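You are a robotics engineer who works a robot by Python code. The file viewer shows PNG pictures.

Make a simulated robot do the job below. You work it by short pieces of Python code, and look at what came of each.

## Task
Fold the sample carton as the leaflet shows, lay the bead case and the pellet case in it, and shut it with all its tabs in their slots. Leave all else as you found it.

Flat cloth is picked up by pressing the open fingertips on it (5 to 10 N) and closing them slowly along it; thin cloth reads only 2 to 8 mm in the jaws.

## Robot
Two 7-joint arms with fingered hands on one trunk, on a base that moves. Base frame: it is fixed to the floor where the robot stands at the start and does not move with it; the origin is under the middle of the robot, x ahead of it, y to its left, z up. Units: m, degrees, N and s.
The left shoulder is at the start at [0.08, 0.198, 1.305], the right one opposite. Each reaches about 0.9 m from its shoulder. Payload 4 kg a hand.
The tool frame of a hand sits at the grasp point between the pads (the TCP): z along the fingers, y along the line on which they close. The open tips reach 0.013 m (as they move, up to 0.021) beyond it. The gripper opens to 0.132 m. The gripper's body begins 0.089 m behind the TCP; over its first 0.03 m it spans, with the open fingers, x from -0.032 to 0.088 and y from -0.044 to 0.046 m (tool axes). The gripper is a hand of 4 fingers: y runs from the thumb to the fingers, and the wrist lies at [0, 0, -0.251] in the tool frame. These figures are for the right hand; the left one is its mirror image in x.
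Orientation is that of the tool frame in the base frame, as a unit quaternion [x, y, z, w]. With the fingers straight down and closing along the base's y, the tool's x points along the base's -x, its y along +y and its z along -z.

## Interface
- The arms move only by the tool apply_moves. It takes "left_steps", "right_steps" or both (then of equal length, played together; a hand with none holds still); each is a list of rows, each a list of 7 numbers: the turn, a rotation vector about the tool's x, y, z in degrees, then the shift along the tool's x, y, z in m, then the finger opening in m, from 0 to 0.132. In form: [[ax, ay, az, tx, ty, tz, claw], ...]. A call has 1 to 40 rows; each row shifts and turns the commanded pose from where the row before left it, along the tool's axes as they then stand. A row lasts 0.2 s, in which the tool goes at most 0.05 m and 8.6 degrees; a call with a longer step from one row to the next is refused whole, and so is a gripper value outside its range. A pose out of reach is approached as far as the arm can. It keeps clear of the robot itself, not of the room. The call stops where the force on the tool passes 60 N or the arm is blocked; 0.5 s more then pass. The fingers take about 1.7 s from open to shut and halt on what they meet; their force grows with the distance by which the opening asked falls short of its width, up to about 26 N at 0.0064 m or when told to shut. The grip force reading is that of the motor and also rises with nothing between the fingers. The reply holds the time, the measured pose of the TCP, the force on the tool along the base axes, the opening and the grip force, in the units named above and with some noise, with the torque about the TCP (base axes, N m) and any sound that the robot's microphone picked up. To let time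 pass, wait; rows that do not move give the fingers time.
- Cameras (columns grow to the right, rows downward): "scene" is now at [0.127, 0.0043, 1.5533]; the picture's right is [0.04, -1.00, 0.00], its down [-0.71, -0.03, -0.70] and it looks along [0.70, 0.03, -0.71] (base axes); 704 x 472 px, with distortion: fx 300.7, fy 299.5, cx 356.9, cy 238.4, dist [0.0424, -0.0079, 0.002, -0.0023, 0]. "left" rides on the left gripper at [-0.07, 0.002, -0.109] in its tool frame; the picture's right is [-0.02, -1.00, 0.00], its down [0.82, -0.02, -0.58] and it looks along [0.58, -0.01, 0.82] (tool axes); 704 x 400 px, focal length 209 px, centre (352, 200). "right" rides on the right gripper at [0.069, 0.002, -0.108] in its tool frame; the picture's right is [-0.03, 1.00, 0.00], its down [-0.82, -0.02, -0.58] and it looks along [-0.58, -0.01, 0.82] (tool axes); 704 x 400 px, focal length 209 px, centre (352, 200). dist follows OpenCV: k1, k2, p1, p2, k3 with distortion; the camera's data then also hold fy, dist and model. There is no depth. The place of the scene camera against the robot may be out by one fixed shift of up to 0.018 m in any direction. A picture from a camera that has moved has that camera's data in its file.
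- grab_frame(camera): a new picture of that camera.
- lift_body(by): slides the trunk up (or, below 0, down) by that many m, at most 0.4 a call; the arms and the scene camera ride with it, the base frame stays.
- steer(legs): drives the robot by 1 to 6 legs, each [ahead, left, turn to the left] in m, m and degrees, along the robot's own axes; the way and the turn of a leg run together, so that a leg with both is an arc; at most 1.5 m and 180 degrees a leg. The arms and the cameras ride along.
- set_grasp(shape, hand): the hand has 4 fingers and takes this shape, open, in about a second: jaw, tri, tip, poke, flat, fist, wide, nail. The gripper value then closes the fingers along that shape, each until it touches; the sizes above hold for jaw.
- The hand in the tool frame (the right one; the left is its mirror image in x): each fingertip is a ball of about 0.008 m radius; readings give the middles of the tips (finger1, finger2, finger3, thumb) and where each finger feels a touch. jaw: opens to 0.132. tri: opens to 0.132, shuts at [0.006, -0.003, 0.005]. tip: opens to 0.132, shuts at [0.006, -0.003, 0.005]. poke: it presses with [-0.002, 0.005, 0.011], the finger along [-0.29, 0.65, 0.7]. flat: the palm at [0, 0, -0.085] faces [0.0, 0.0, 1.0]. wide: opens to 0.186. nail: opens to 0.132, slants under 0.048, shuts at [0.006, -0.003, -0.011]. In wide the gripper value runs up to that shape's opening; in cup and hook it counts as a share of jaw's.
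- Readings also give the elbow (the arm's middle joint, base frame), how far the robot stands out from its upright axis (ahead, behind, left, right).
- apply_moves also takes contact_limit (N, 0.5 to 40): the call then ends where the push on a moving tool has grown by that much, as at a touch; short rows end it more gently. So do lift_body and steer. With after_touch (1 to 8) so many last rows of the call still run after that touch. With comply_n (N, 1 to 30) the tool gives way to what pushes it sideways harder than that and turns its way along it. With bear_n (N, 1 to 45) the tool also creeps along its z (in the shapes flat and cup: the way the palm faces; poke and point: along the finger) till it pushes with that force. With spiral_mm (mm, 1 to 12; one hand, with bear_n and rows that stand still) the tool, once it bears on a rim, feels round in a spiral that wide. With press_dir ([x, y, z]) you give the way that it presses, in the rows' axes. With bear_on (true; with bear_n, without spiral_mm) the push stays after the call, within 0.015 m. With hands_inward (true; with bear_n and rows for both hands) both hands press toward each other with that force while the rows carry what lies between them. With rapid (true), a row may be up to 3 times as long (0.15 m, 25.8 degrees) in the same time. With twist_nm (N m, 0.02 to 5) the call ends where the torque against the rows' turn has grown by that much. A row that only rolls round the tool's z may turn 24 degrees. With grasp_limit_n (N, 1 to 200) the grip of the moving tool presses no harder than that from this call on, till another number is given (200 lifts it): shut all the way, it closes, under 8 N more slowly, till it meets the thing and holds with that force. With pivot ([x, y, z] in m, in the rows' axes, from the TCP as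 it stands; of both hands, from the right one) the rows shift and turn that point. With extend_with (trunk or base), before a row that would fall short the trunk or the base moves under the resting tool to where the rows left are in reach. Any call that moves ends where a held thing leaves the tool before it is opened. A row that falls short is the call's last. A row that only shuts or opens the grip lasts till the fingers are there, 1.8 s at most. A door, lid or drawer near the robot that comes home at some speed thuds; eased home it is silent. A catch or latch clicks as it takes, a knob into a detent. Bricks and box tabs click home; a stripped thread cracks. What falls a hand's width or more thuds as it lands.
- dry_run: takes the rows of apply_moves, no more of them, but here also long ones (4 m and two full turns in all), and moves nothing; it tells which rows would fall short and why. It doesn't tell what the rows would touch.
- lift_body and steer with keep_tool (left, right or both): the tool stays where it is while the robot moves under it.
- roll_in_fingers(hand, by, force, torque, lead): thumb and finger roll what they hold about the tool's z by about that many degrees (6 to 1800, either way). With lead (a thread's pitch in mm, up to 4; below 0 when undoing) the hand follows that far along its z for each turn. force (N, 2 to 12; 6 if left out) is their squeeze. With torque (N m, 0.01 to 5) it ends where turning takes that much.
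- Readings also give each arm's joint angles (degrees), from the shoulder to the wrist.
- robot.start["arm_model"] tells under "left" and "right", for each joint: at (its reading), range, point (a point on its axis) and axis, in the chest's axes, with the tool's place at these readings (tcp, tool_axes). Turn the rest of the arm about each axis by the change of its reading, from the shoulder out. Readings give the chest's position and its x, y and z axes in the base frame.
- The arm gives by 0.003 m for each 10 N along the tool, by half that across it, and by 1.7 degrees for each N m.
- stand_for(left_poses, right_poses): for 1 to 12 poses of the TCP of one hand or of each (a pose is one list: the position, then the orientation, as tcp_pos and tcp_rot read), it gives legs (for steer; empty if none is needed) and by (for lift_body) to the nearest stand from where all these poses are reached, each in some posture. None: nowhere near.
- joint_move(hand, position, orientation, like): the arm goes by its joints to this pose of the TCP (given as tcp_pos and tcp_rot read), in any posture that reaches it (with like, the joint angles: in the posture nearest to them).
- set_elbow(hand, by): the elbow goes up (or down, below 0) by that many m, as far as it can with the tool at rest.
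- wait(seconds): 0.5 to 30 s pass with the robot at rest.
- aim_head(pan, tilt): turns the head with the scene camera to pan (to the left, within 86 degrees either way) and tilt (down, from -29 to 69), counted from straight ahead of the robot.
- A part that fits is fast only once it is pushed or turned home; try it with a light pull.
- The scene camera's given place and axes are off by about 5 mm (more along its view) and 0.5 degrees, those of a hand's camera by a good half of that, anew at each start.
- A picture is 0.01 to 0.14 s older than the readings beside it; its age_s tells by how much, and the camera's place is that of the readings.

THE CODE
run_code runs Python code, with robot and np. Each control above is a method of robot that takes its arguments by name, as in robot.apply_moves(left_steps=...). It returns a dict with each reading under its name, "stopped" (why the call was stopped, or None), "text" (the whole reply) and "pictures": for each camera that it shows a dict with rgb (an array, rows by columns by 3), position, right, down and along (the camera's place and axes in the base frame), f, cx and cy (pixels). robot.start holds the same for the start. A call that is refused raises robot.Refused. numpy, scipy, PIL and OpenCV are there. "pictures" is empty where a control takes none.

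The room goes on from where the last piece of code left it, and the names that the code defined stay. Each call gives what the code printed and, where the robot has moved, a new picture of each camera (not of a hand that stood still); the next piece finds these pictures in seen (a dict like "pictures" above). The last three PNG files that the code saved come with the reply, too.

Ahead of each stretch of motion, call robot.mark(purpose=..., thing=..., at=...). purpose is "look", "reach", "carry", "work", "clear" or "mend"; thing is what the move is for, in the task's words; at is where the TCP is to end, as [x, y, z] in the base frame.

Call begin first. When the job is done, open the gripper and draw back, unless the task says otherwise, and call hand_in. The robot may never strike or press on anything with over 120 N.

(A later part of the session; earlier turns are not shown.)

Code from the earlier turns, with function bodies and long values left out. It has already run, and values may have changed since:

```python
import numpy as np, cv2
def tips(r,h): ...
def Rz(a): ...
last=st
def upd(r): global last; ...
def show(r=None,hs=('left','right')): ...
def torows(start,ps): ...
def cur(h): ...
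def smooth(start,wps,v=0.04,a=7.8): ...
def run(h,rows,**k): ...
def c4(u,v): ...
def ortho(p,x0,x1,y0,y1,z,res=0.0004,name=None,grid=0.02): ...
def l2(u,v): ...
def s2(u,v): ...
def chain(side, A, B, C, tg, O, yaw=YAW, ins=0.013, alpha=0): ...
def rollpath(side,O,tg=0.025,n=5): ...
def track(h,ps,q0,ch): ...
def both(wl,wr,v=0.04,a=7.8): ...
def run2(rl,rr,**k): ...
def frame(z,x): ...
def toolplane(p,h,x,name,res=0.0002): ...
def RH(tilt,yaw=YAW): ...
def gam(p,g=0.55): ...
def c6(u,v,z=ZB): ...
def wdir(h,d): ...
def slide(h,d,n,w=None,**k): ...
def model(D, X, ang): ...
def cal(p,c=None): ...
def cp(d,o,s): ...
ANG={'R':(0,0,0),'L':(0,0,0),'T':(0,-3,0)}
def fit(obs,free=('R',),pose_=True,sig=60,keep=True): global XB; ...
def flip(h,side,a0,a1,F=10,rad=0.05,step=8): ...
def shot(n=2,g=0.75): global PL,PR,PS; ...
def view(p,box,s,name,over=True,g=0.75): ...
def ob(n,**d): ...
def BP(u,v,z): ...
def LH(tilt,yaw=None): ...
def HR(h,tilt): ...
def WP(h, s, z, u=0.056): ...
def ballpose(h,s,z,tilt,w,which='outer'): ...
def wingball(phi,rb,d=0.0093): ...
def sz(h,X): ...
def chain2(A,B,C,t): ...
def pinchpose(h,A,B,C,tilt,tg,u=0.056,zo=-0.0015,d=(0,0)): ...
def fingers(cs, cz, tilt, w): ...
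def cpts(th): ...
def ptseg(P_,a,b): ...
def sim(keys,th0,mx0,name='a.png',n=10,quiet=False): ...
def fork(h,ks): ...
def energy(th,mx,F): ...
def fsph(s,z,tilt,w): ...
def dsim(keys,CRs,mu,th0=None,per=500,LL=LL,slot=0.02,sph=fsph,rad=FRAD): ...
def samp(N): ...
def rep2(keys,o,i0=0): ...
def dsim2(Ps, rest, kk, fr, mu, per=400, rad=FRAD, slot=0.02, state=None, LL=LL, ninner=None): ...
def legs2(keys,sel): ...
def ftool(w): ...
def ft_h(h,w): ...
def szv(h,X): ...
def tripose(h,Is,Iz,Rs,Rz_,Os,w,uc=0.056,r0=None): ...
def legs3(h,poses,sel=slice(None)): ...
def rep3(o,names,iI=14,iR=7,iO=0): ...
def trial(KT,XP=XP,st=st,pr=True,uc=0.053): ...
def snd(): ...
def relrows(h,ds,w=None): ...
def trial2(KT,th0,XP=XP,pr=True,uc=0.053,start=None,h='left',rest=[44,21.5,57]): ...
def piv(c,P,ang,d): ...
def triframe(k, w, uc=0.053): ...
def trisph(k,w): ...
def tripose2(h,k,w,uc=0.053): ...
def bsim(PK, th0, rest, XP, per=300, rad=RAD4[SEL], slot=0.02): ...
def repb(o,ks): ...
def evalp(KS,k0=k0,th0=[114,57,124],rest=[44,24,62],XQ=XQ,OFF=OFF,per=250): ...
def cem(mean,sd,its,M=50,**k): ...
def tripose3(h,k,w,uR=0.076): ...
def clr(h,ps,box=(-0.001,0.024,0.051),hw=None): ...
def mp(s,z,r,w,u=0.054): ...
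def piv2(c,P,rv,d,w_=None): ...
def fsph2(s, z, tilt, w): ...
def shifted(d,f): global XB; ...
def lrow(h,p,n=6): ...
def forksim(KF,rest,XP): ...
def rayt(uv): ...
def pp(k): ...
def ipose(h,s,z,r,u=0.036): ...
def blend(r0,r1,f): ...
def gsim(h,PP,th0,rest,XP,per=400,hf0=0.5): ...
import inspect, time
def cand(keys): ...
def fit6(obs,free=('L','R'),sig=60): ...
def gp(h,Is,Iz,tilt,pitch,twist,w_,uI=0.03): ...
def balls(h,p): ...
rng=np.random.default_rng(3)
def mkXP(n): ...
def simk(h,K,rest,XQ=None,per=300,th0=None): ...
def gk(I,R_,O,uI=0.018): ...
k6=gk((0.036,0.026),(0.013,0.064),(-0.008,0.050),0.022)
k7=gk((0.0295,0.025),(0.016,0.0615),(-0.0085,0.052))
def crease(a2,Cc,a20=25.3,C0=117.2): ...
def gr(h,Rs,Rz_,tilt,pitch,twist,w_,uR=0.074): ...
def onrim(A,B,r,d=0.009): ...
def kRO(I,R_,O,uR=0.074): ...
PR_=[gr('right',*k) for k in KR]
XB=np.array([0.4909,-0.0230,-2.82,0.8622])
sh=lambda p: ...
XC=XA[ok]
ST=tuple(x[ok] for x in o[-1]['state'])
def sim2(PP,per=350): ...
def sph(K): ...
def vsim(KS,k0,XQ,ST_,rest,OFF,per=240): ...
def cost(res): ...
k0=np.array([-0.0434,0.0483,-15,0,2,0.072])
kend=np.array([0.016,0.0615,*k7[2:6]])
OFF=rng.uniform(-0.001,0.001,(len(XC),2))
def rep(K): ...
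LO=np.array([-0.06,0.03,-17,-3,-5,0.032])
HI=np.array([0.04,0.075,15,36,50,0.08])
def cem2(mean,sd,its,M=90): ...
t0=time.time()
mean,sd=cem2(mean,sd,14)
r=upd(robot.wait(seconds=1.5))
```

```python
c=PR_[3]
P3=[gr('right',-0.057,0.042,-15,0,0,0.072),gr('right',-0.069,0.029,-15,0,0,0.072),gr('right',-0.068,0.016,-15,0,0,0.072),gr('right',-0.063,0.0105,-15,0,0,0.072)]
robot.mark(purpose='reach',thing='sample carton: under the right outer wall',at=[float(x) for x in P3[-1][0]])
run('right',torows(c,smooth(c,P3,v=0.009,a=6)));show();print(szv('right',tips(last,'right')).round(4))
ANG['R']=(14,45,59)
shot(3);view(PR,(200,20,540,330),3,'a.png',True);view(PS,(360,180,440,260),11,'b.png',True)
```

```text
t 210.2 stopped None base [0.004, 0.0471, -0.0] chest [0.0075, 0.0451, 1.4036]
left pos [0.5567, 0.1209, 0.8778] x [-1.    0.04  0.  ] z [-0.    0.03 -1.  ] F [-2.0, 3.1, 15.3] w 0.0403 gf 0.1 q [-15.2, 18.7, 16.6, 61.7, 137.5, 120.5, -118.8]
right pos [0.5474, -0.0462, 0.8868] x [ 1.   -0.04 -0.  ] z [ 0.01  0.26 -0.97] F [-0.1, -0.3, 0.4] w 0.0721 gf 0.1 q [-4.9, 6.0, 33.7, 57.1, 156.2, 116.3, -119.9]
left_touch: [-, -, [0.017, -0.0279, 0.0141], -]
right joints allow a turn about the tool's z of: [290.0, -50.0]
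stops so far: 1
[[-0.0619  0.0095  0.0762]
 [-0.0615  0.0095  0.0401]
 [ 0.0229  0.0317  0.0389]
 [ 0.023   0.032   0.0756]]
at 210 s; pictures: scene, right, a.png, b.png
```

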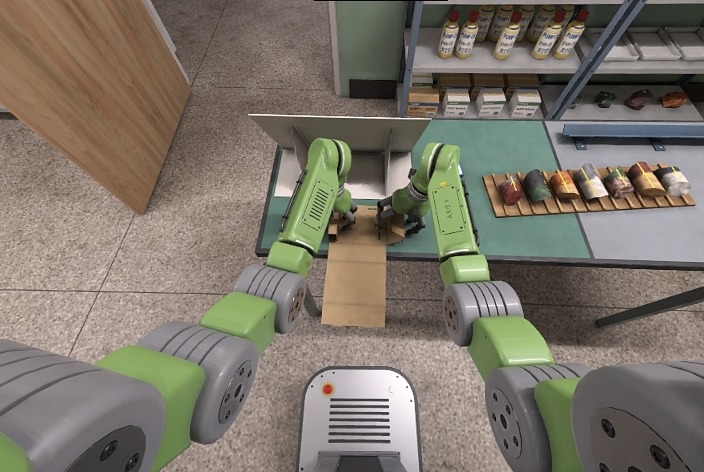

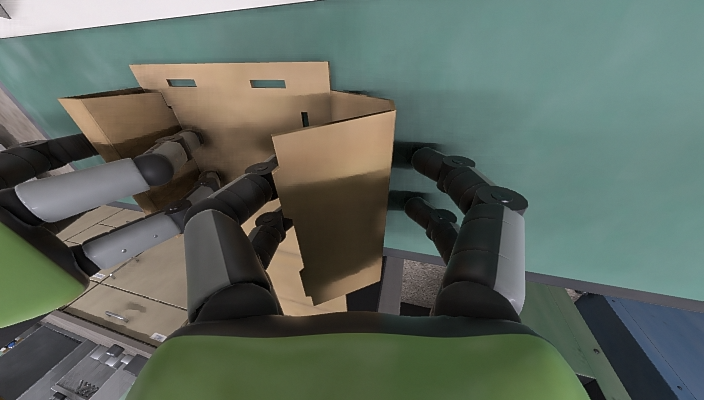

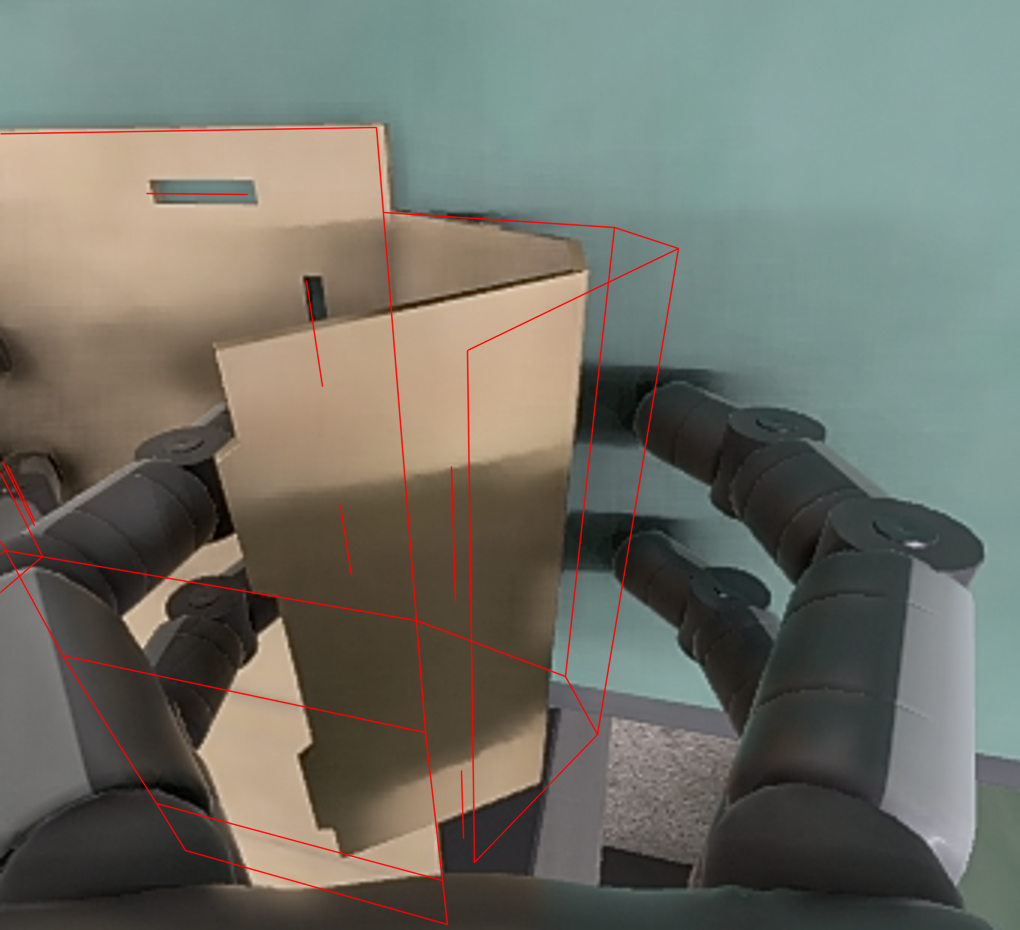

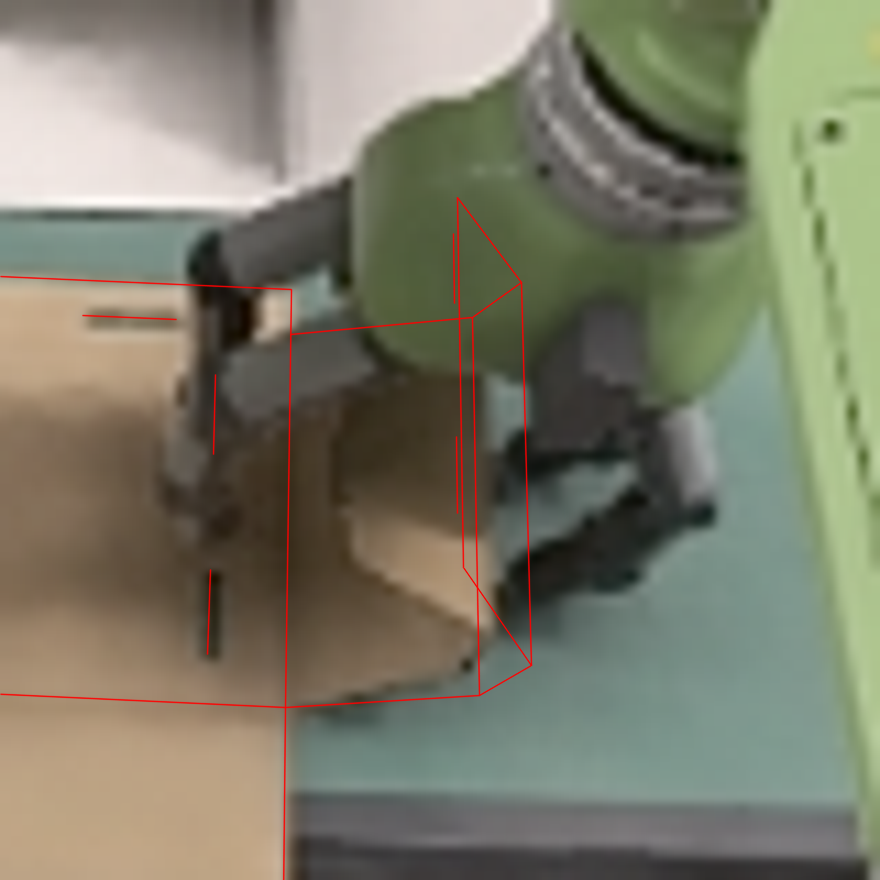

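```python
view(PR,(200,20,540,330),3,'a.png',False)
oa=ob('a',bFR=(387,125),RAf=(392,212),RBf=(575,240),RCf=(586,270),RDf=(216,346),RCn=(543,783),RDn=(343,856),RF1=(150,191),RF0=(256,193),RS3=(313,277))
X,an=fit([oa],free=('R',));print(cpts(an['R']).round(4))
out=Rz(XB[2]).apply([0,1,0]);U=Rz(XB[2]).apply([1,0,0])
src=inspect.getsource(vsim).replace('np.clip(hf+3*v,0,fr)','np.clip(hf+3*v,fr*[-1,0,0],fr)');exec(src)
n=24
XC=np.c_[rng.uniform(.0,.03,n),rng.uniform(.025,.07,n),rng.uniform(.02,.06,n),rng.uniform(.03,.06,n),rng.uniform(.005,.025,n),rng.uniform(.005,.035,n),rng.uniform(.1,.6,n)]
rest=[0,an['R'][1],an['R'][2]];ST=(np.tile(np.radians(an['R']),(n,1)),np.c_[-XC[:,0]*np.radians(an['R'][0]),np.zeros((n,2))]);OFF=rng.uniform(-0.001,0.001,(n,2))
def onwall(A,r,d=0.009): a=np.radians(A);return np.array([-r*np.cos(a)-d*np.sin(a),r*np.sin(a)-d*np.cos(a)])
def rep(K,k0):
    res=vsim(np.array(K)[None],np.array(k0),XC,ST,rest,OFF,per=400);f=lambda x:'%3.0f..%3.0f'%(x.min(),x.max())
    for d in res: print((d['P'][0,:,[4,2,0]].mean(1)*1e3).round().astype(int).ravel().tolist(),'A',f(d['th'][...,0]),'B',f(d['th'][...,1]),'C',f(d['th'][...,2]),'tip',f(d['tip'][...,0]*1e3),f(d['tip'][...,1]*1e3),'FI',f(d['F'][...,4]),'FR',f(d['F'][...,2]),'FO',f(d['F'][...,0]),'max',d['Fmax'].max().round(1))
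    return res
k0=(-0.063,0.0105,-15,0,0,0.072)
def kI(k): b=balls('right',gp('right',*k));return (*b[1,:2],*k[2:6])
K4=[(*onwall(29,0.043),-16,0,0,0.074),(*onwall(50,0.044),-17,0,0,0.074),(*onwall(70,0.045),-17,0,0,0.074),(*onwall(81,0.0455),-17,0,0,0.072),(*onwall(90,0.0455),-17,0,0,0.052),
    (*onwall(90,0.044),-8,0,0,0.040),kI((0.043,0.036,2,4,0,0.037)),kI((0.041,0.029,7,22,10,0.038)),kI(k6[:6]),kI(k7[:6])]
res=rep(K4,k0)
```

```text
pose [ 0.4912 -0.0254 -2.6201  0.8622] {'R': array([34.5, 45.1, 62.9])} rms 0.43
[[ 0.      0.    ]
 [-0.0401  0.0276]
 [-0.0438  0.0474]
 [-0.0046  0.0775]]
[44, 38, -42, 13, -42, 13] A  34.. 34 B  45.. 45 C  63.. 63 tip  -5.. -5  78.. 78 FI   0..  0 FR   0..  0 FO   0..  0 max 0.0
[51, 54, -35, 28, -35, 28] A  48.. 51 B  45.. 45 C  63.. 63 tip  14.. 18  76.. 76 FI   0..  0 FR   1..  1 FO   1..  1 max 1.1
[62, 66, -24, 39, -24, 39] A  68.. 71 B  45.. 45 C  63.. 63 tip  39.. 42  65.. 67 FI   0..  0 FR   1..  1 FO   1..  1 max 1.1
[68, 69, -16, 44, -16, 44] A  79.. 82 B  45.. 45 C  63.. 63 tip  51.. 54  56.. 58 FI   0..  0 FR   1..  1 FO   1..  1 max 1.1
[56, 66, -9, 46, -9, 46] A  88.. 91 B  45.. 45 C  63.. 63 tip  60.. 62  47.. 49 FI   0..  0 FR   1..  1 FO   1..  1 max 1.2
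[46, 52, -9, 44, -9, 44] A  88.. 91 B  45.. 59 C  63.. 80 tip  54.. 59  33.. 36 FI   0..  1 FR   0..  1 FO   0..  1 max 1.2
[43, 36, -10, 40, -10, 38] A  87.. 90 B  50.. 80 C  63.. 95 tip  43.. 49  13.. 21 FI   0..  1 FR   0..  1 FO   0..  0 max 1.2
[41, 29, -4, 52, -11, 39] A  94.. 96 B  51.. 86 C  67..104 tip  37.. 42   2.. 13 FI   1..  2 FR   1..  2 FO   0..  0 max 3.1
[36, 26, 13, 64, -8, 50] A  90.. 97 B  54.. 92 C  70..111 tip  28.. 35   0..  9 FI   1..  3 FR   0..  0 FO   0..  1 max 3.7
[29, 25, 16, 62, -9, 52] A  88.. 98 B  58.. 91 C  84..120 tip  16.. 25  -0..  7 FI   1..  5 FR   0..  2 FO   0..  2 max 4.7
at 210 s; pictures: a.png
```

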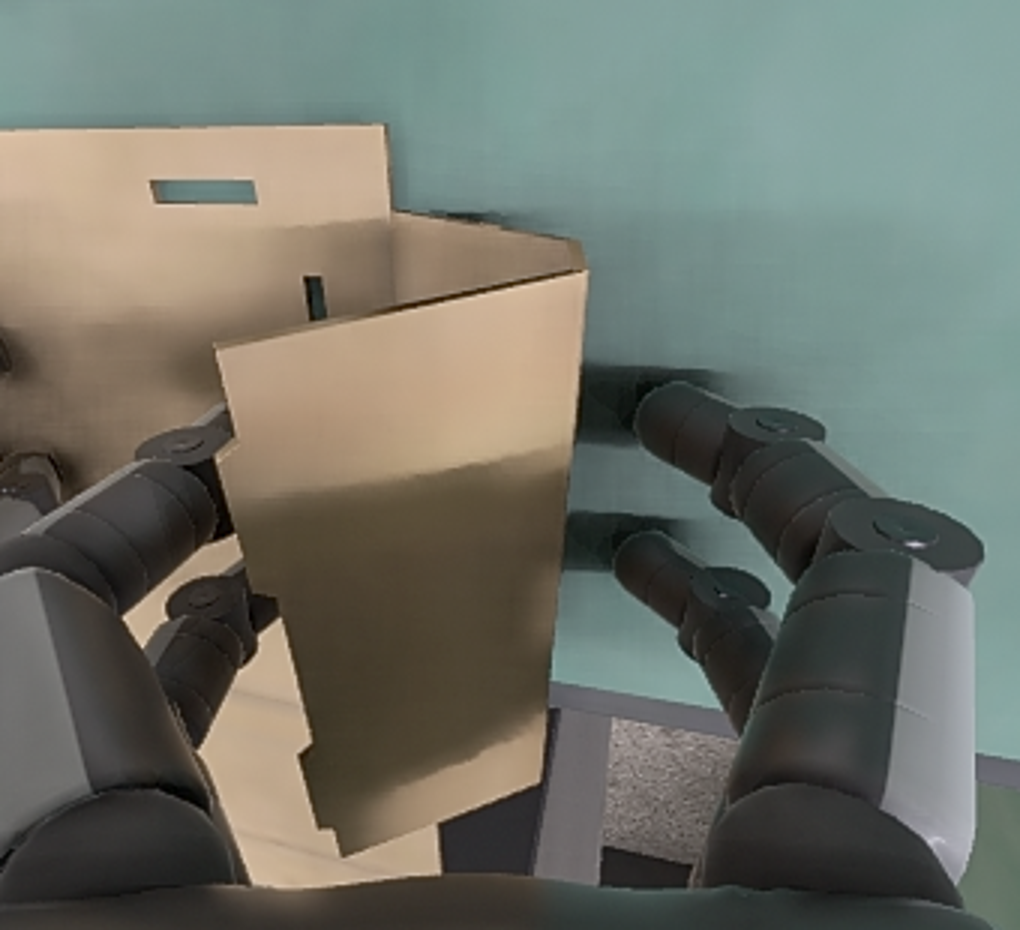

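```python
c=P3[-1]
XB=np.array([0.491,-0.024,-2.7,0.8622]);out=Rz(XB[2]).apply([0,1,0]);U=Rz(XB[2]).apply([1,0,0])
P4=[gr('right',*k) for k in K4]
rows=torows(c,smooth(c,P4[:7],v=0.008,a=5));print(len(rows));t=robot.dry_run(right_steps=rows)['text'];print(t[:300])
if t.startswith('every'):
    robot.mark(purpose='work',thing='sample carton: right side wall up, rim over, inner wall down',at=[float(x) for x in P4[6][0]])
    run('right',rows);show();print(szv('right',tips(last,'right')).round(4))
    ANG['R']=(90,70,80)
    shot(3);view(PR,(200,20,500,300),3.4,'a.png',True);view(PL,(400,20,704,320),3.2,'b.png',True)
```

```text
13
every row is in reach
right fingertips at the last pose, as now bent (base frame): [[0.565, -0.055, 0.902], [0.529, -0.053, 0.9], [0.533, 0.034, 0.897], [0.568, 0.033, 0.899]]
t 213.4 stopped None base [0.004, 0.047, -0.0] chest [0.0063, 0.0439, 1.4037]
left pos [0.5569, 0.1205, 0.878] x [-1.    0.05  0.  ] z [-0.    0.03 -1.  ] F [-2.0, 3.7, 16.7] w 0.0402 gf 0.1 q [-15.2, 18.7, 16.6, 61.7, 137.5, 120.4, -118.7]
right pos [0.5493, -0.0112, 0.9043] x [ 1.   -0.03  0.07] z [ 0.07 -0.04 -1.  ] F [0.7, -4.9, -1.3] w 0.0298 gf 0.0 q [-18.8, 7.3, 36.5, 55.7, 136.2, 119.1, -110.0]
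left_touch: [-, -, [0.0176, -0.0276, 0.0138], [-0.0167, -0.0324, 0.0141]]
right_touch: [[0.018, 0.0128, 0.002], [-0.0181, 0.0132, 0.0018], [-0.0189, -0.0336, -0.0428], -]
right joints allow a turn about the tool's z of: [280.0, -70.0]
stops so far: 1
[[-0.0029  0.0423  0.0761]
 [-0.0037  0.0399  0.0401]
 [ 0.0213  0.0431  0.0394]
 [ 0.0276  0.0444  0.0758]]
at 214 s; pictures: scene, right, a.png, b.png
```

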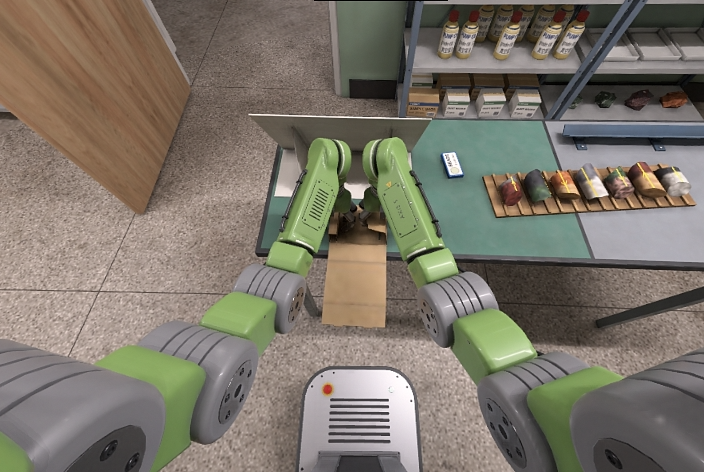

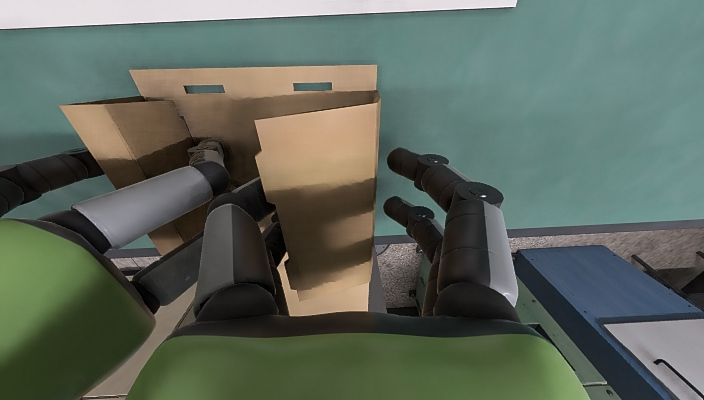

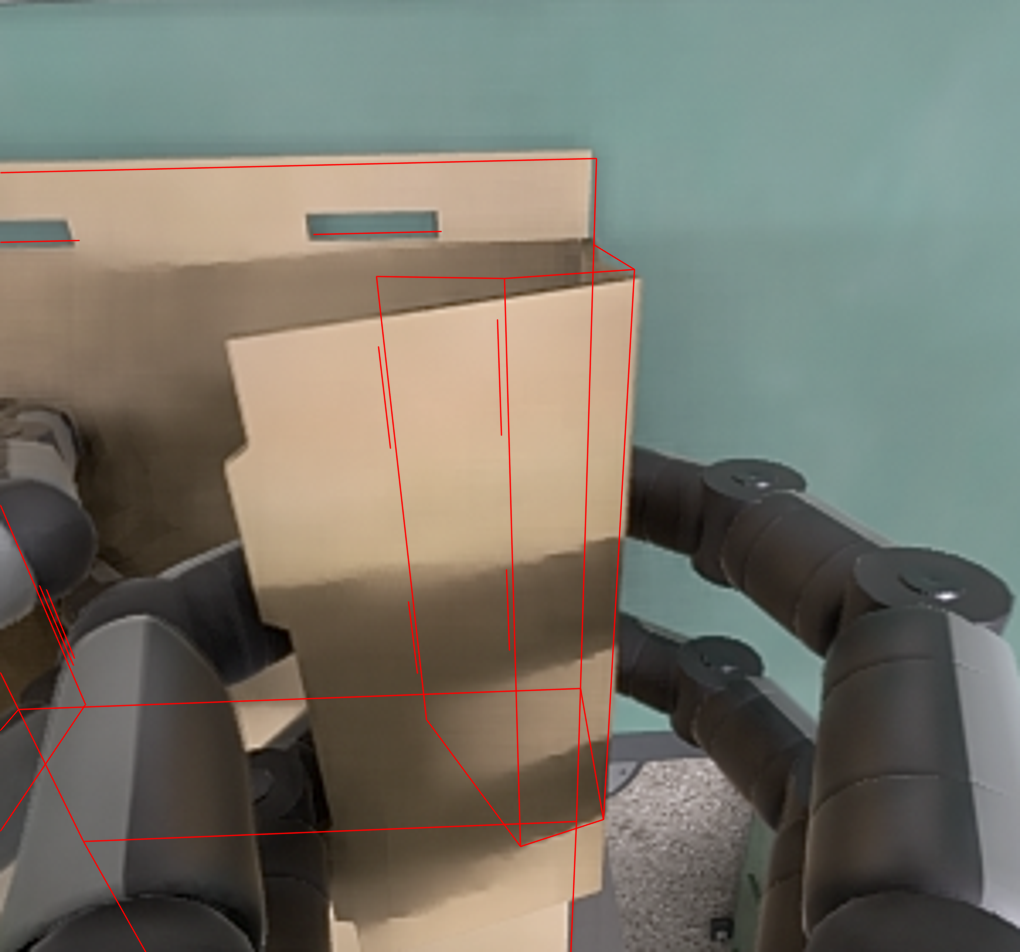

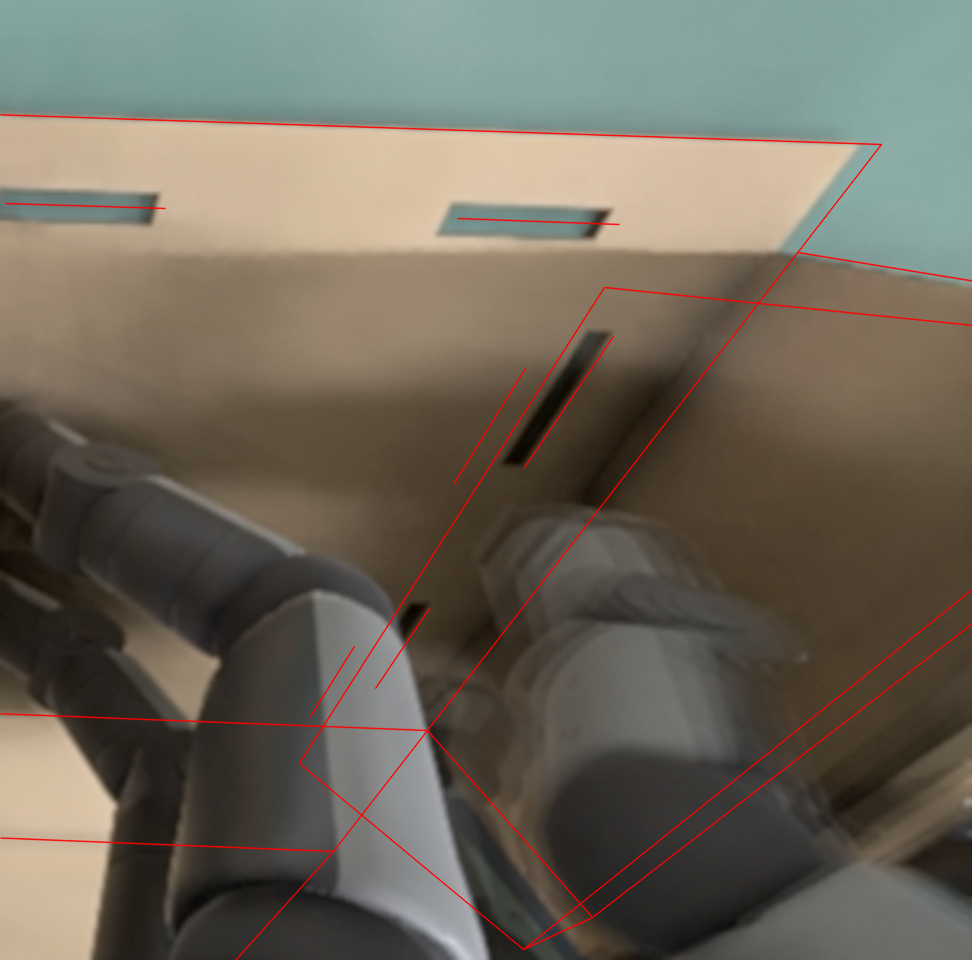

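```python
shot(3);view(PR,(170,20,540,330),2.8,'a.png',False);view(PS,(320,170,430,260),9,'b.png',False);view(PL,(300,20,704,380),2.6,'c.png',False)
print(last['text'][:1500])
```

```text
t: 213.4
left_tcp_pos: [0.5569, 0.1205, 0.878]
left_tcp_rot: [0.023, 1.0, 0.013, -0.001]
left_ft_force: [-2.0, 3.7, 16.7]
left_wrist_torque: [-0.36, 0.27, -0.08]
left_grip_width: 0.0402
left_grasp_force: 0.1
left_shape: jaw
left_fingertips: [[-0.0183, 0.0281, 0.0045], [0.018, 0.0281, 0.0043], [0.0181, -0.0276, 0.0042], [-0.0197, -0.029, 0.0049]]
left_touch: [-, -, [0.0176, -0.0276, 0.0138], [-0.0167, -0.0324, 0.0141]]
left_joint angles: [-15.2, 18.7, 16.6, 61.7, 137.5, 120.4, -118.7]
left_elbow: [0.2582, 0.1972, 1.128]
right_tcp_pos: [0.5493, -0.0112, 0.9043]
right_tcp_rot: [0.999, -0.018, 0.033, 0.019]
right_ft_force: [0.7, -4.9, -1.3]
right_wrist_torque: [-0.02, 0.03, -0.03]
right_grip_width: 0.0298
right_grasp_force: 0.0
right_shape: jaw
right_fingertips: [[0.0182, 0.0186, 0.0024], [-0.0179, 0.0189, 0.0024], [-0.0181, -0.0059, -0.0017], [0.0184, -0.0118, -0.0008]]
right_touch: [[0.018, 0.0128, 0.002], [-0.0181, 0.0132, 0.0018], [-0.0189, -0.0336, -0.0428], -]
right_joint angles: [-18.8, 7.3, 36.5, 55.7, 136.2, 119.1, -110.0]
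right_elbow: [0.2397, -0.1009, 1.1414]
right joints allow a turn about the tool's z of: [280.0, -70.0]
trunk travel left (down, up): [-0.814, 0.026]
robot x, y, heading: [0.004, 0.047, -0.0]
stands out: [0.646, 0.275, 0.28, 0.285]
chest position: [0.0063, 0.0439, 1.4037]
chest axes: [[1.0, 0.0003, -0.0007], [-0.0003, 1.0, 0.0007], [0.0007, -0.0007, 1.0]]
head pan, tilt: [0.0, 62.0]
stops so far: 1
at 214 s; pictures: a.png, b.png, c.png
```

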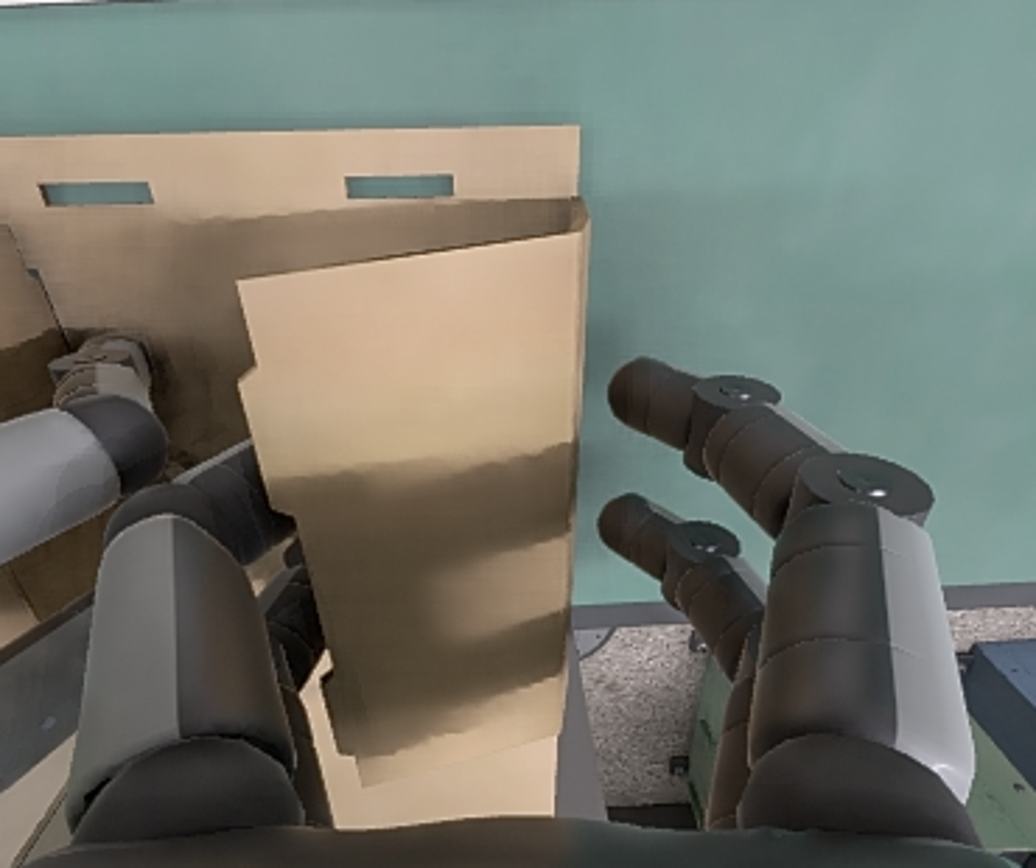

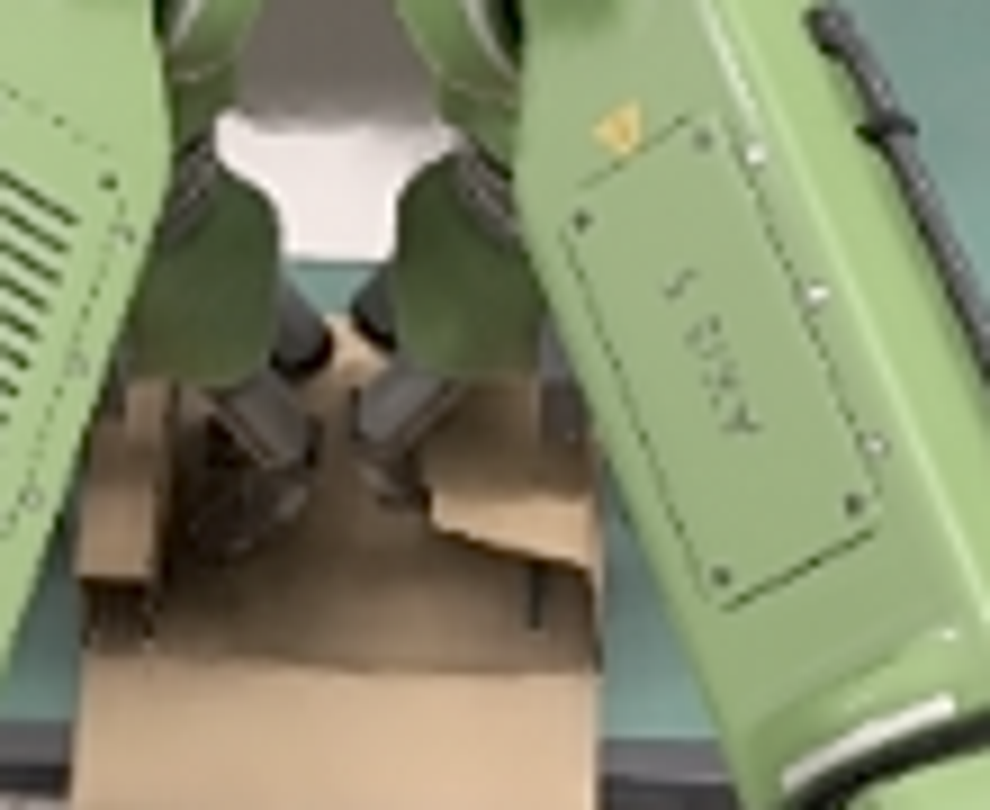

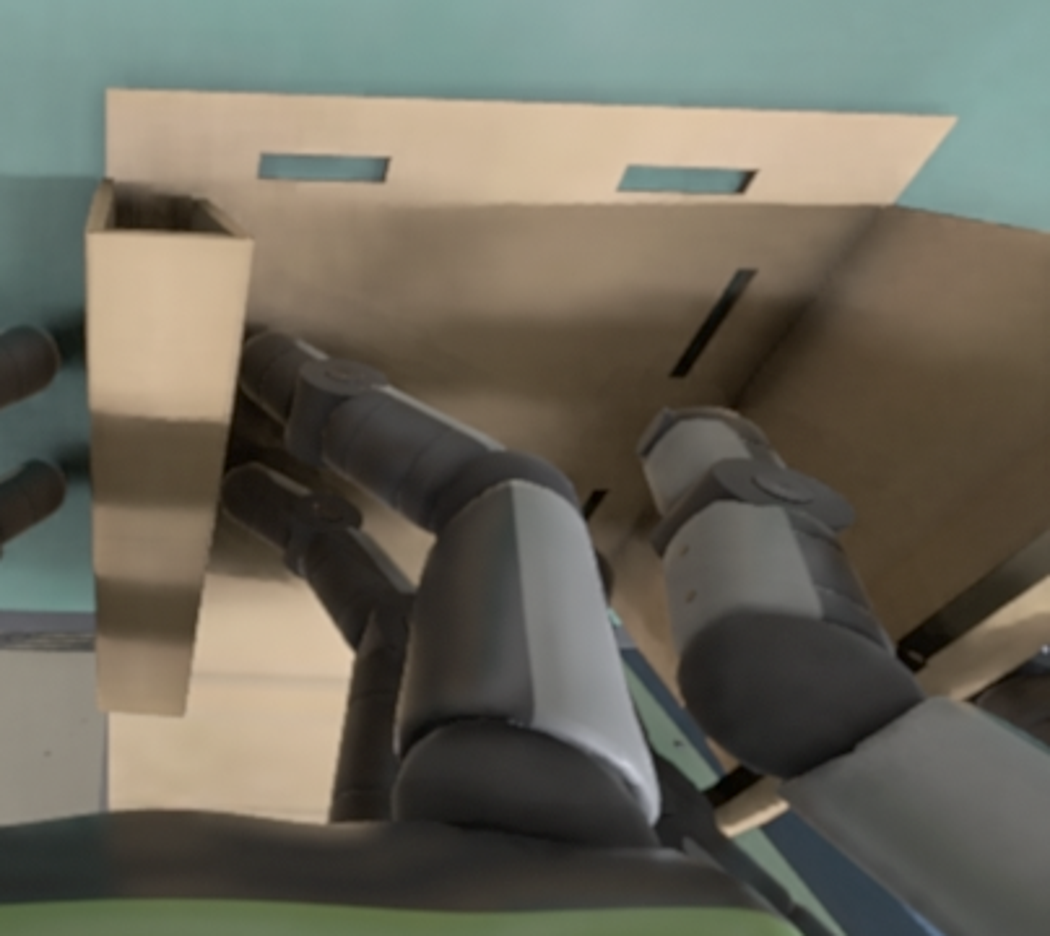

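```python
oa=ob('a',bFR=(580,126),RAf=(578,198),RBf=(590,215),RCf=(583,232),RDf=(237,282),RCn=(557,734),RDn=(362,786),RF1=(346,187),RF0=(453,186),LF1=(152,193),LF0=(42,195))
ob_=ob('b',RDn=(434,527),RCn=(588,570),RAn=(600,672),RS0=(534,626),LAn=(82,650))
oc=ob('c',bFL=(107,89),bFR=(957,118),RAf=(895,206),RS3=(746,270),RS2=(678,377),LF0=(259,167),LF1=(388,169),RF1=(623,179),RF0=(752,182))
ANG['R']=(90,15,70)
X,an=fit([oa,ob_,oc],free=('R',));print(cpts(an['R']).round(4))
out=Rz(XB[2]).apply([0,1,0]);U=Rz(XB[2]).apply([1,0,0])
print((szv('right',P4[6][0]+P4[6][1].apply(ft_h('right',0.037)))[14:21]*1e3).round(0))
cl=cur('left');print((szv('right',cl[0]+cl[1].apply(ft_h('left',0.04)))[14:28]*1e3).round(0))
```

```text
pose [ 0.4908 -0.0223 -2.8279  0.8622] {'R': array([93.7, 10.2, 59.6])} rms 1.1
[[0.     0.    ]
 [0.0031 0.0486]
 [0.0079 0.0682]
 [0.0553 0.0823]]
[[ 41.  36.  38.]
 [ 47.  45.  38.]
 [ 53.  54.  37.]
 [ 56.  64.  36.]
 [ 59.  75.  36.]
 [ 62.  85.  35.]
 [ 55. 107.  33.]]
[[118.  11.  41.]
 [112.  20.  41.]
 [107.  29.  41.]
 [104.  39.  41.]
 [102.  50.  41.]
 [ 99.  61.  41.]
 [106.  83.  41.]
 [118.  11.  77.]
 [113.  20.  77.]
 [107.  29.  77.]
 [104.  39.  77.]
 [102.  50.  77.]
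 [ 99.  61.  77.]
 [106.  83.  77.]]
at 214 s; pictures: none, as the robot has not moved
```

```python
c=P4[6]
P5=[gp('right',0.060,0.050,-9,0,0,0.060,0.038),gp('right',0.070,0.072,-15,0,0,0.072,0.038),gp('right',0.067,0.091,-16,0,0,0.070,0.038),gp('right',0.044,0.089,-16,0,0,0.038,0.038)]
ps=smooth(c,P5[:3],v=0.007,a=4)
ps+=[(P5[2][0]*(1-f)+P5[3][0]*f,P5[3][1],0.07+(0.038-0.07)*f) for f in (0.1,0.35,0.65,1)]
LF=cl[0]+cl[1].apply(ft_h('left',0.04))
print([round((np.linalg.norm((p[0]+p[1].apply(ft_h('right',p[2])))[:,None]-LF[None],axis=2).min()-0.022)*1e3) for p in ps])
print([(balls('right',p)[[0,1],:2]*1e3).round().astype(int).tolist() for p in ps])
rows=torows(c,ps);t=robot.dry_run(right_steps=rows)['text'];print(t[:300])
if t.startswith('every'):
    robot.mark(purpose='mend',thing='sample carton: fingers over the right inner wall',at=[float(x) for x in P5[3][0]])
    run('right',rows,grasp_limit_n=200);show();print(szv('right',tips(last,'right')).round(4))
    ANG['R']=(93,32,60)
    shot(3);view(PR,(200,20,500,300),3.4,'a.png',False);view(PS,(320,170,430,260),9,'b.png',False)
```

```text
[19, 16, 13, 12, 10, 9, 13, 16, 18, 20, 26, 33, 40]
[[[47, 39], [-13, 39]], [[53, 43], [-14, 38]], [[59, 48], [-15, 38]], [[64, 56], [-15, 41]], [[67, 64], [-14, 45]], [[70, 72], [-15, 49]], [[70, 78], [-15, 55]], [[69, 85], [-15, 61]], [[67, 91], [-16, 67]], [[65, 91], [-15, 68]], [[59, 90], [-13, 70]], [[52, 90], [-11, 72]], [[44, 89], [-8, 74]]]
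every row is in reach
right fingertips at the last pose, as now bent (base frame): [[0.566, -0.035, 0.934], [0.53, -0.033, 0.934], [0.532, 0.024, 0.95], [0.568, 0.018, 0.95]]
t 217.5 stopped None base [0.004, 0.0471, -0.0] chest [0.007, 0.045, 1.4033]
left pos [0.5569, 0.1208, 0.8779] x [-1.    0.05  0.  ] z [ 0.    0.02 -1.  ] F [-1.3, 2.0, 15.1] w 0.0397 gf 0.1 q [-15.2, 18.7, 16.6, 61.7, 137.5, 120.3, -118.6]
right pos [0.5504, -0.0081, 0.9499] x [ 1.   -0.05 -0.  ] z [ 0.01  0.28 -0.96] F [1.0, 0.9, 4.3] w 0.046 gf 26.1 q [-9.1, 5.5, 40.5, 59.3, 151.0, 126.8, -119.5]
left_touch: [-, -, [0.0178, -0.0277, 0.0138], [-0.0174, -0.031, 0.014]]
right_touch: [[0.0184, 0.0266, 0.0118], [-0.0194, 0.0267, 0.0123], [-0.0213, -0.0241, 0.0039], [0.0187, -0.024, 0.004]]
right joints allow a turn about the tool's z of: [290.0, -50.0]
stops so far: 1
[[-0.0087  0.0767  0.0768]
 [-0.0091  0.0769  0.042 ]
 [ 0.0447  0.0938  0.0404]
 [ 0.0442  0.0935  0.076 ]]
at 218 s; pictures: scene, right, a.png, b.png
```

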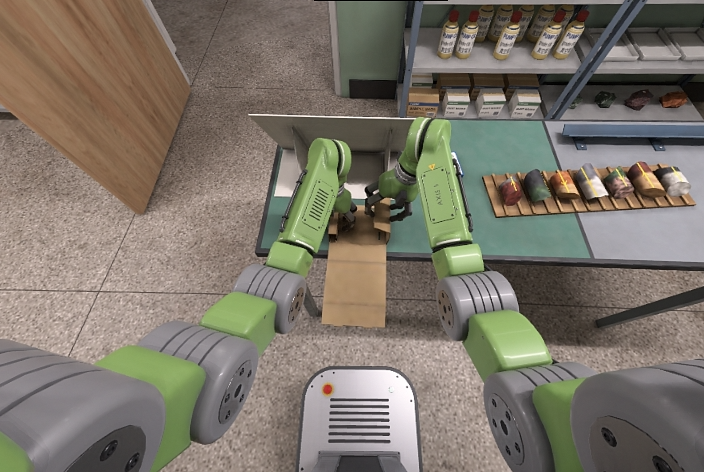

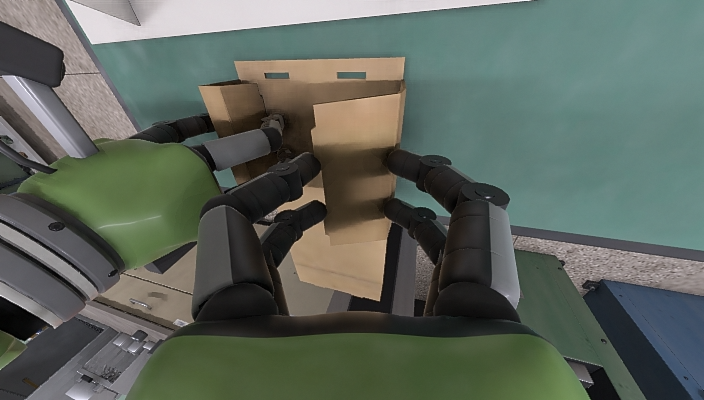

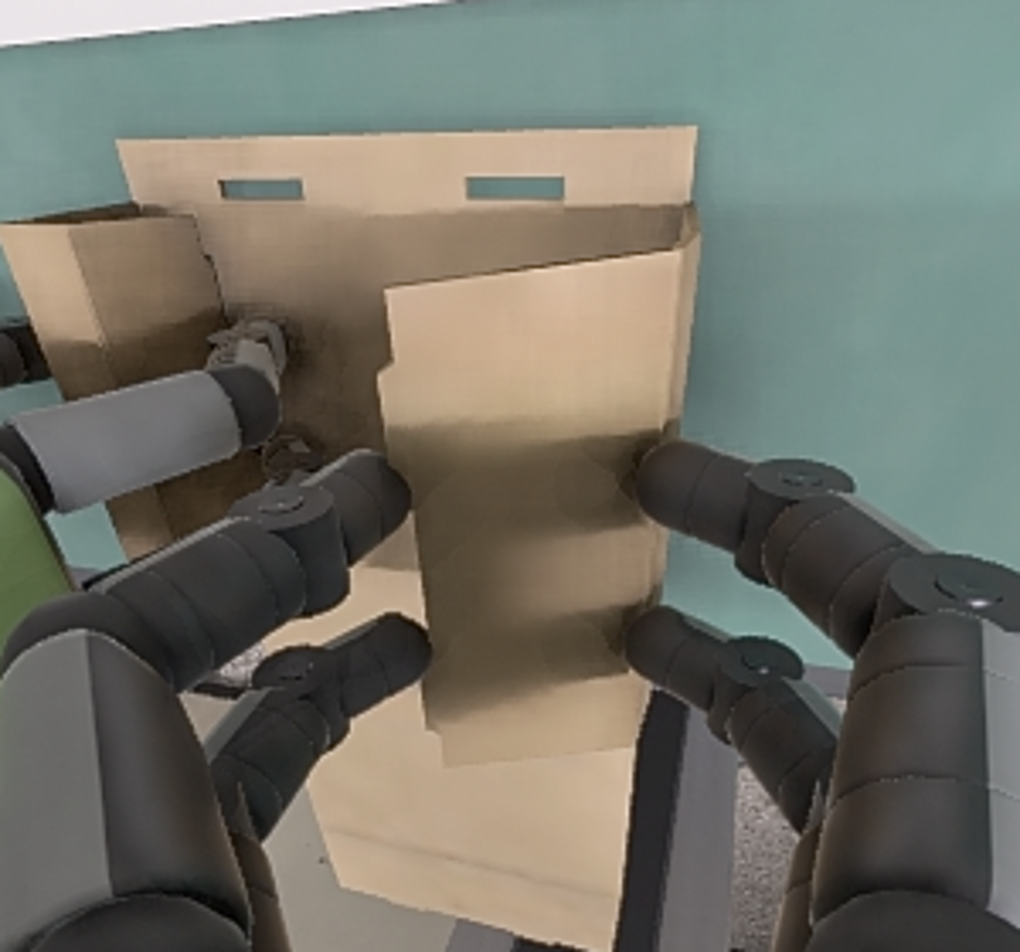

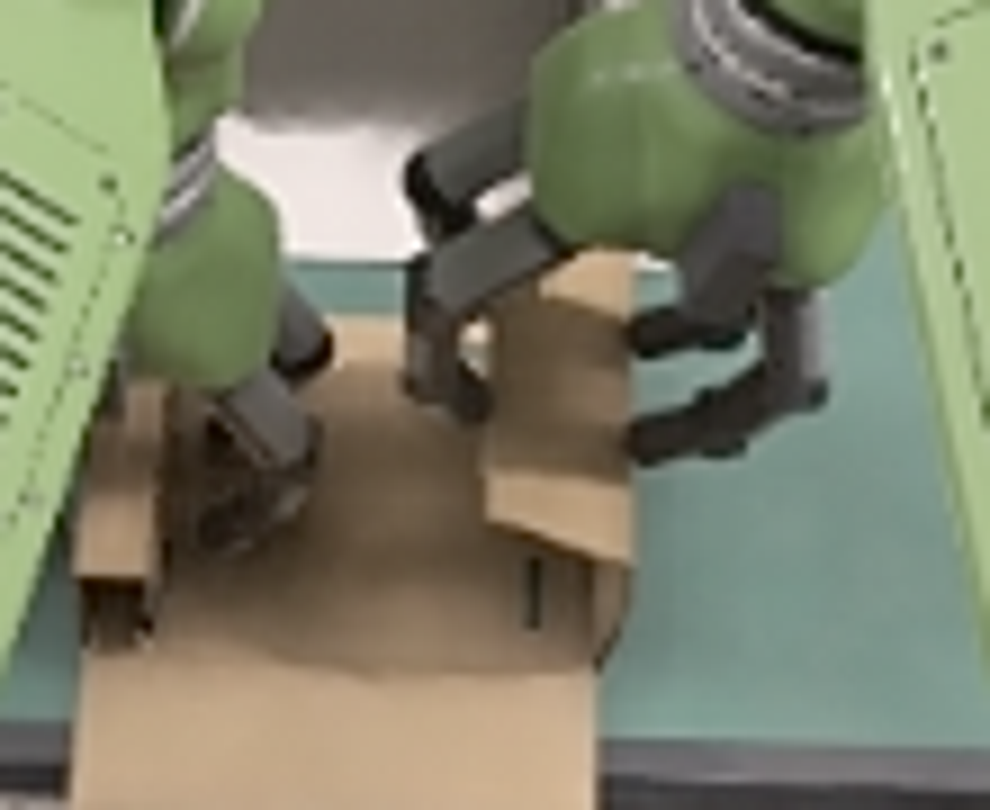

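```python
oa=ob('a',bFR=(697,126),RAf=(693,204),RBf=(700,235),RCf=(681,248),RDf=(385,290),RCn=(634,746),RDn=(445,766),RF1=(466,187),RF0=(564,187),LF1=(302,189),LF0=(222,189),bFL=(116,140))
ob_=ob('b',RDn=(488,520),RCn=(630,565),RBn=(630,608),RAn=(600,672),RS0=(534,628),RS1=(534,560),LAn=(82,650))
X,an=fit([oa,ob_],free=('R',));print(cpts(an['R']).round(4))
out=Rz(XB[2]).apply([0,1,0]);U=Rz(XB[2]).apply([1,0,0])
print(szv('right',tips(last,'right')).round(4))
```

```text
pose [ 0.4923 -0.0233 -2.8436  0.8622] {'R': array([83. , 12.5, 58.5])} rms 0.64
[[ 0.      0.    ]
 [-0.0059  0.0483]
 [-0.004   0.0684]
 [ 0.0404  0.0901]]
[[-0.0078  0.0767  0.0753]
 [-0.0082  0.0769  0.0405]
 [ 0.0456  0.0938  0.0388]
 [ 0.0451  0.0935  0.0744]]
at 218 s; pictures: none, as the robot has not moved
```

```python
exec(src.replace('fr*[-1,0,0]','-fr'))
n=24
XC=np.c_[rng.uniform(.02,.04,n),rng.uniform(.025,.055,n),rng.uniform(.025,.055,n),rng.uniform(.035,.05,n),rng.uniform(.008,.018,n),rng.uniform(.008,.02,n),rng.uniform(.1,.6,n)]
rest=[35,28,45];th0=np.radians([83,12.5,58.5]);ST=(np.tile(th0,(n,1)),np.clip(-XC[:,:3]*(th0-np.radians(rest)),-XC[:,3:6],XC[:,3:6]));OFF=rng.uniform(-0.001,0.001,(n,2))
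K5=[(0.020,0.098,-16,0,0,0.037),(0.026,0.078,-16,0,0,0.037),(0.035,0.058,-14,0,0,0.037),(0.042,0.046,-6,0,0,0.037),(0.043,0.036,2,4,0,0.037),(0.041,0.029,7,22,10,0.038),k6[:6],k7[:6]]
res=rep([kI(k) for k in K5[1:]],kI(K5[0]))
```

```text
[26, 78, -25, 63, -25, 63] A  83.. 83 B  30.. 35 C  56.. 59 tip  51.. 53  70.. 74 FI   0..  1 FR   0..  0 FO   0..  0 max 0.5
[35, 58, -17, 45, -17, 45] A  83.. 84 B  58.. 65 C  59.. 66 tip  54.. 56  36.. 40 FI   0..  1 FR   0..  0 FO   0..  0 max 0.7
[42, 46, -11, 41, -11, 41] A  86.. 88 B  59.. 75 C  59.. 77 tip  50.. 56  23.. 27 FI   0..  1 FR   0..  1 FO   0..  1 max 0.9
[43, 36, -10, 40, -10, 38] A  87.. 89 B  61.. 84 C  59.. 86 tip  44.. 50  14.. 20 FI   1..  1 FR   1..  1 FO   0..  1 max 1.3
[41, 29, -4, 51, -11, 39] A  94.. 96 B  61.. 87 C  68.. 96 tip  38.. 42   2.. 10 FI   1..  2 FR   1..  2 FO   0..  0 max 3.1
[36, 26, 13, 64, -8, 50] A  90.. 95 B  63.. 93 C  70..104 tip  30.. 35   0..  8 FI   1..  3 FR   0..  0 FO   0..  1 max 5.1
[29, 25, 16, 62, -9, 52] A  88.. 93 B  69.. 93 C  81..110 tip  20.. 26  -1..  6 FI   2..  6 FR   0..  2 FO   0..  3 max 5.9
at 218 s; pictures: none, as the robot has not moved
```

```python
c=P5[3]   # commanded pose
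A1=gp('right',0.050,0.096,-16,0,0,0.052,0.038);A2=gp('right',0.050,0.108,-16,0,0,0.052,0.038);A3=gp('right',0.038,0.108,-16,0,0,0.046,0.038);A4=gp('right',0.025,0.104,-16,0,0,0.037,0.038)
P6=[gp('right',*k,u) for k,u in zip(K5,(0.038,0.038,0.038,0.038,0.036,0.026,0.022,0.018))]
ps=[A1,A2,A3,A4]+smooth(A4,P6[:6],v=0.008,a=5)
rows=torows(c,ps);t=robot.dry_run(right_steps=rows+torows(P6[5],smooth(P6[5],P6[6:],v=0.004,a=4)))['text'];print(len(rows),t[:400])
if t.startswith('every'):
    robot.mark(purpose='work',thing='sample carton: right rim over, inner wall down',at=[float(x) for x in P6[5][0]])
    run('right',rows);show();print(szv('right',tips(last,'right')).round(4))
    ANG['R']=(95,75,82)
    shot(3);view(PR,(200,20,500,300),3.4,'a.png',True);view(PL,(400,20,704,320),3.2,'b.png',True)
```

```text
18 every row is in reach
right fingertips at the last pose, as now bent (base frame): [[0.564, -0.011, 0.924], [0.539, -0.035, 0.914], [0.511, 0.006, 0.887], [0.537, 0.03, 0.897]]
t 221.6 stopped None base [0.004, 0.0471, -0.0] chest [0.0071, 0.0447, 1.4033]
left pos [0.5569, 0.1206, 0.8777] x [-1.    0.05  0.  ] z [ 0.    0.02 -1.  ] F [-0.2, 1.9, 15.3] w 0.0408 gf 0.1 q [-15.2, 18.7, 16.6, 61.7, 137.5, 120.3, -118.6]
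right pos [0.5398, -0.0068, 0.9039] x [0.92 0.18 0.34] z [ 0.37 -0.13 -0.92] F [0.6, -2.6, -1.5] w 0.0369 gf 0.0 q [-26.2, -7.0, 37.7, 70.9, 131.5, 103.0, -105.7]
left_touch: [-, -, [0.0186, -0.028, 0.0146], -]
right_touch: [[0.0196, 0.0228, 0.0051], -, [-0.0206, -0.0222, 0.0087], -]
right joints allow a turn about the tool's z of: [280.0, -70.0]
stops so far: 1
[[-0.0062  0.0484  0.0702]
 [-0.0117  0.0358  0.0369]
 [ 0.0413  0.0254  0.0285]
 [ 0.0489  0.0391  0.06  ]]
at 222 s; pictures: scene, right, a.png, b.png
```

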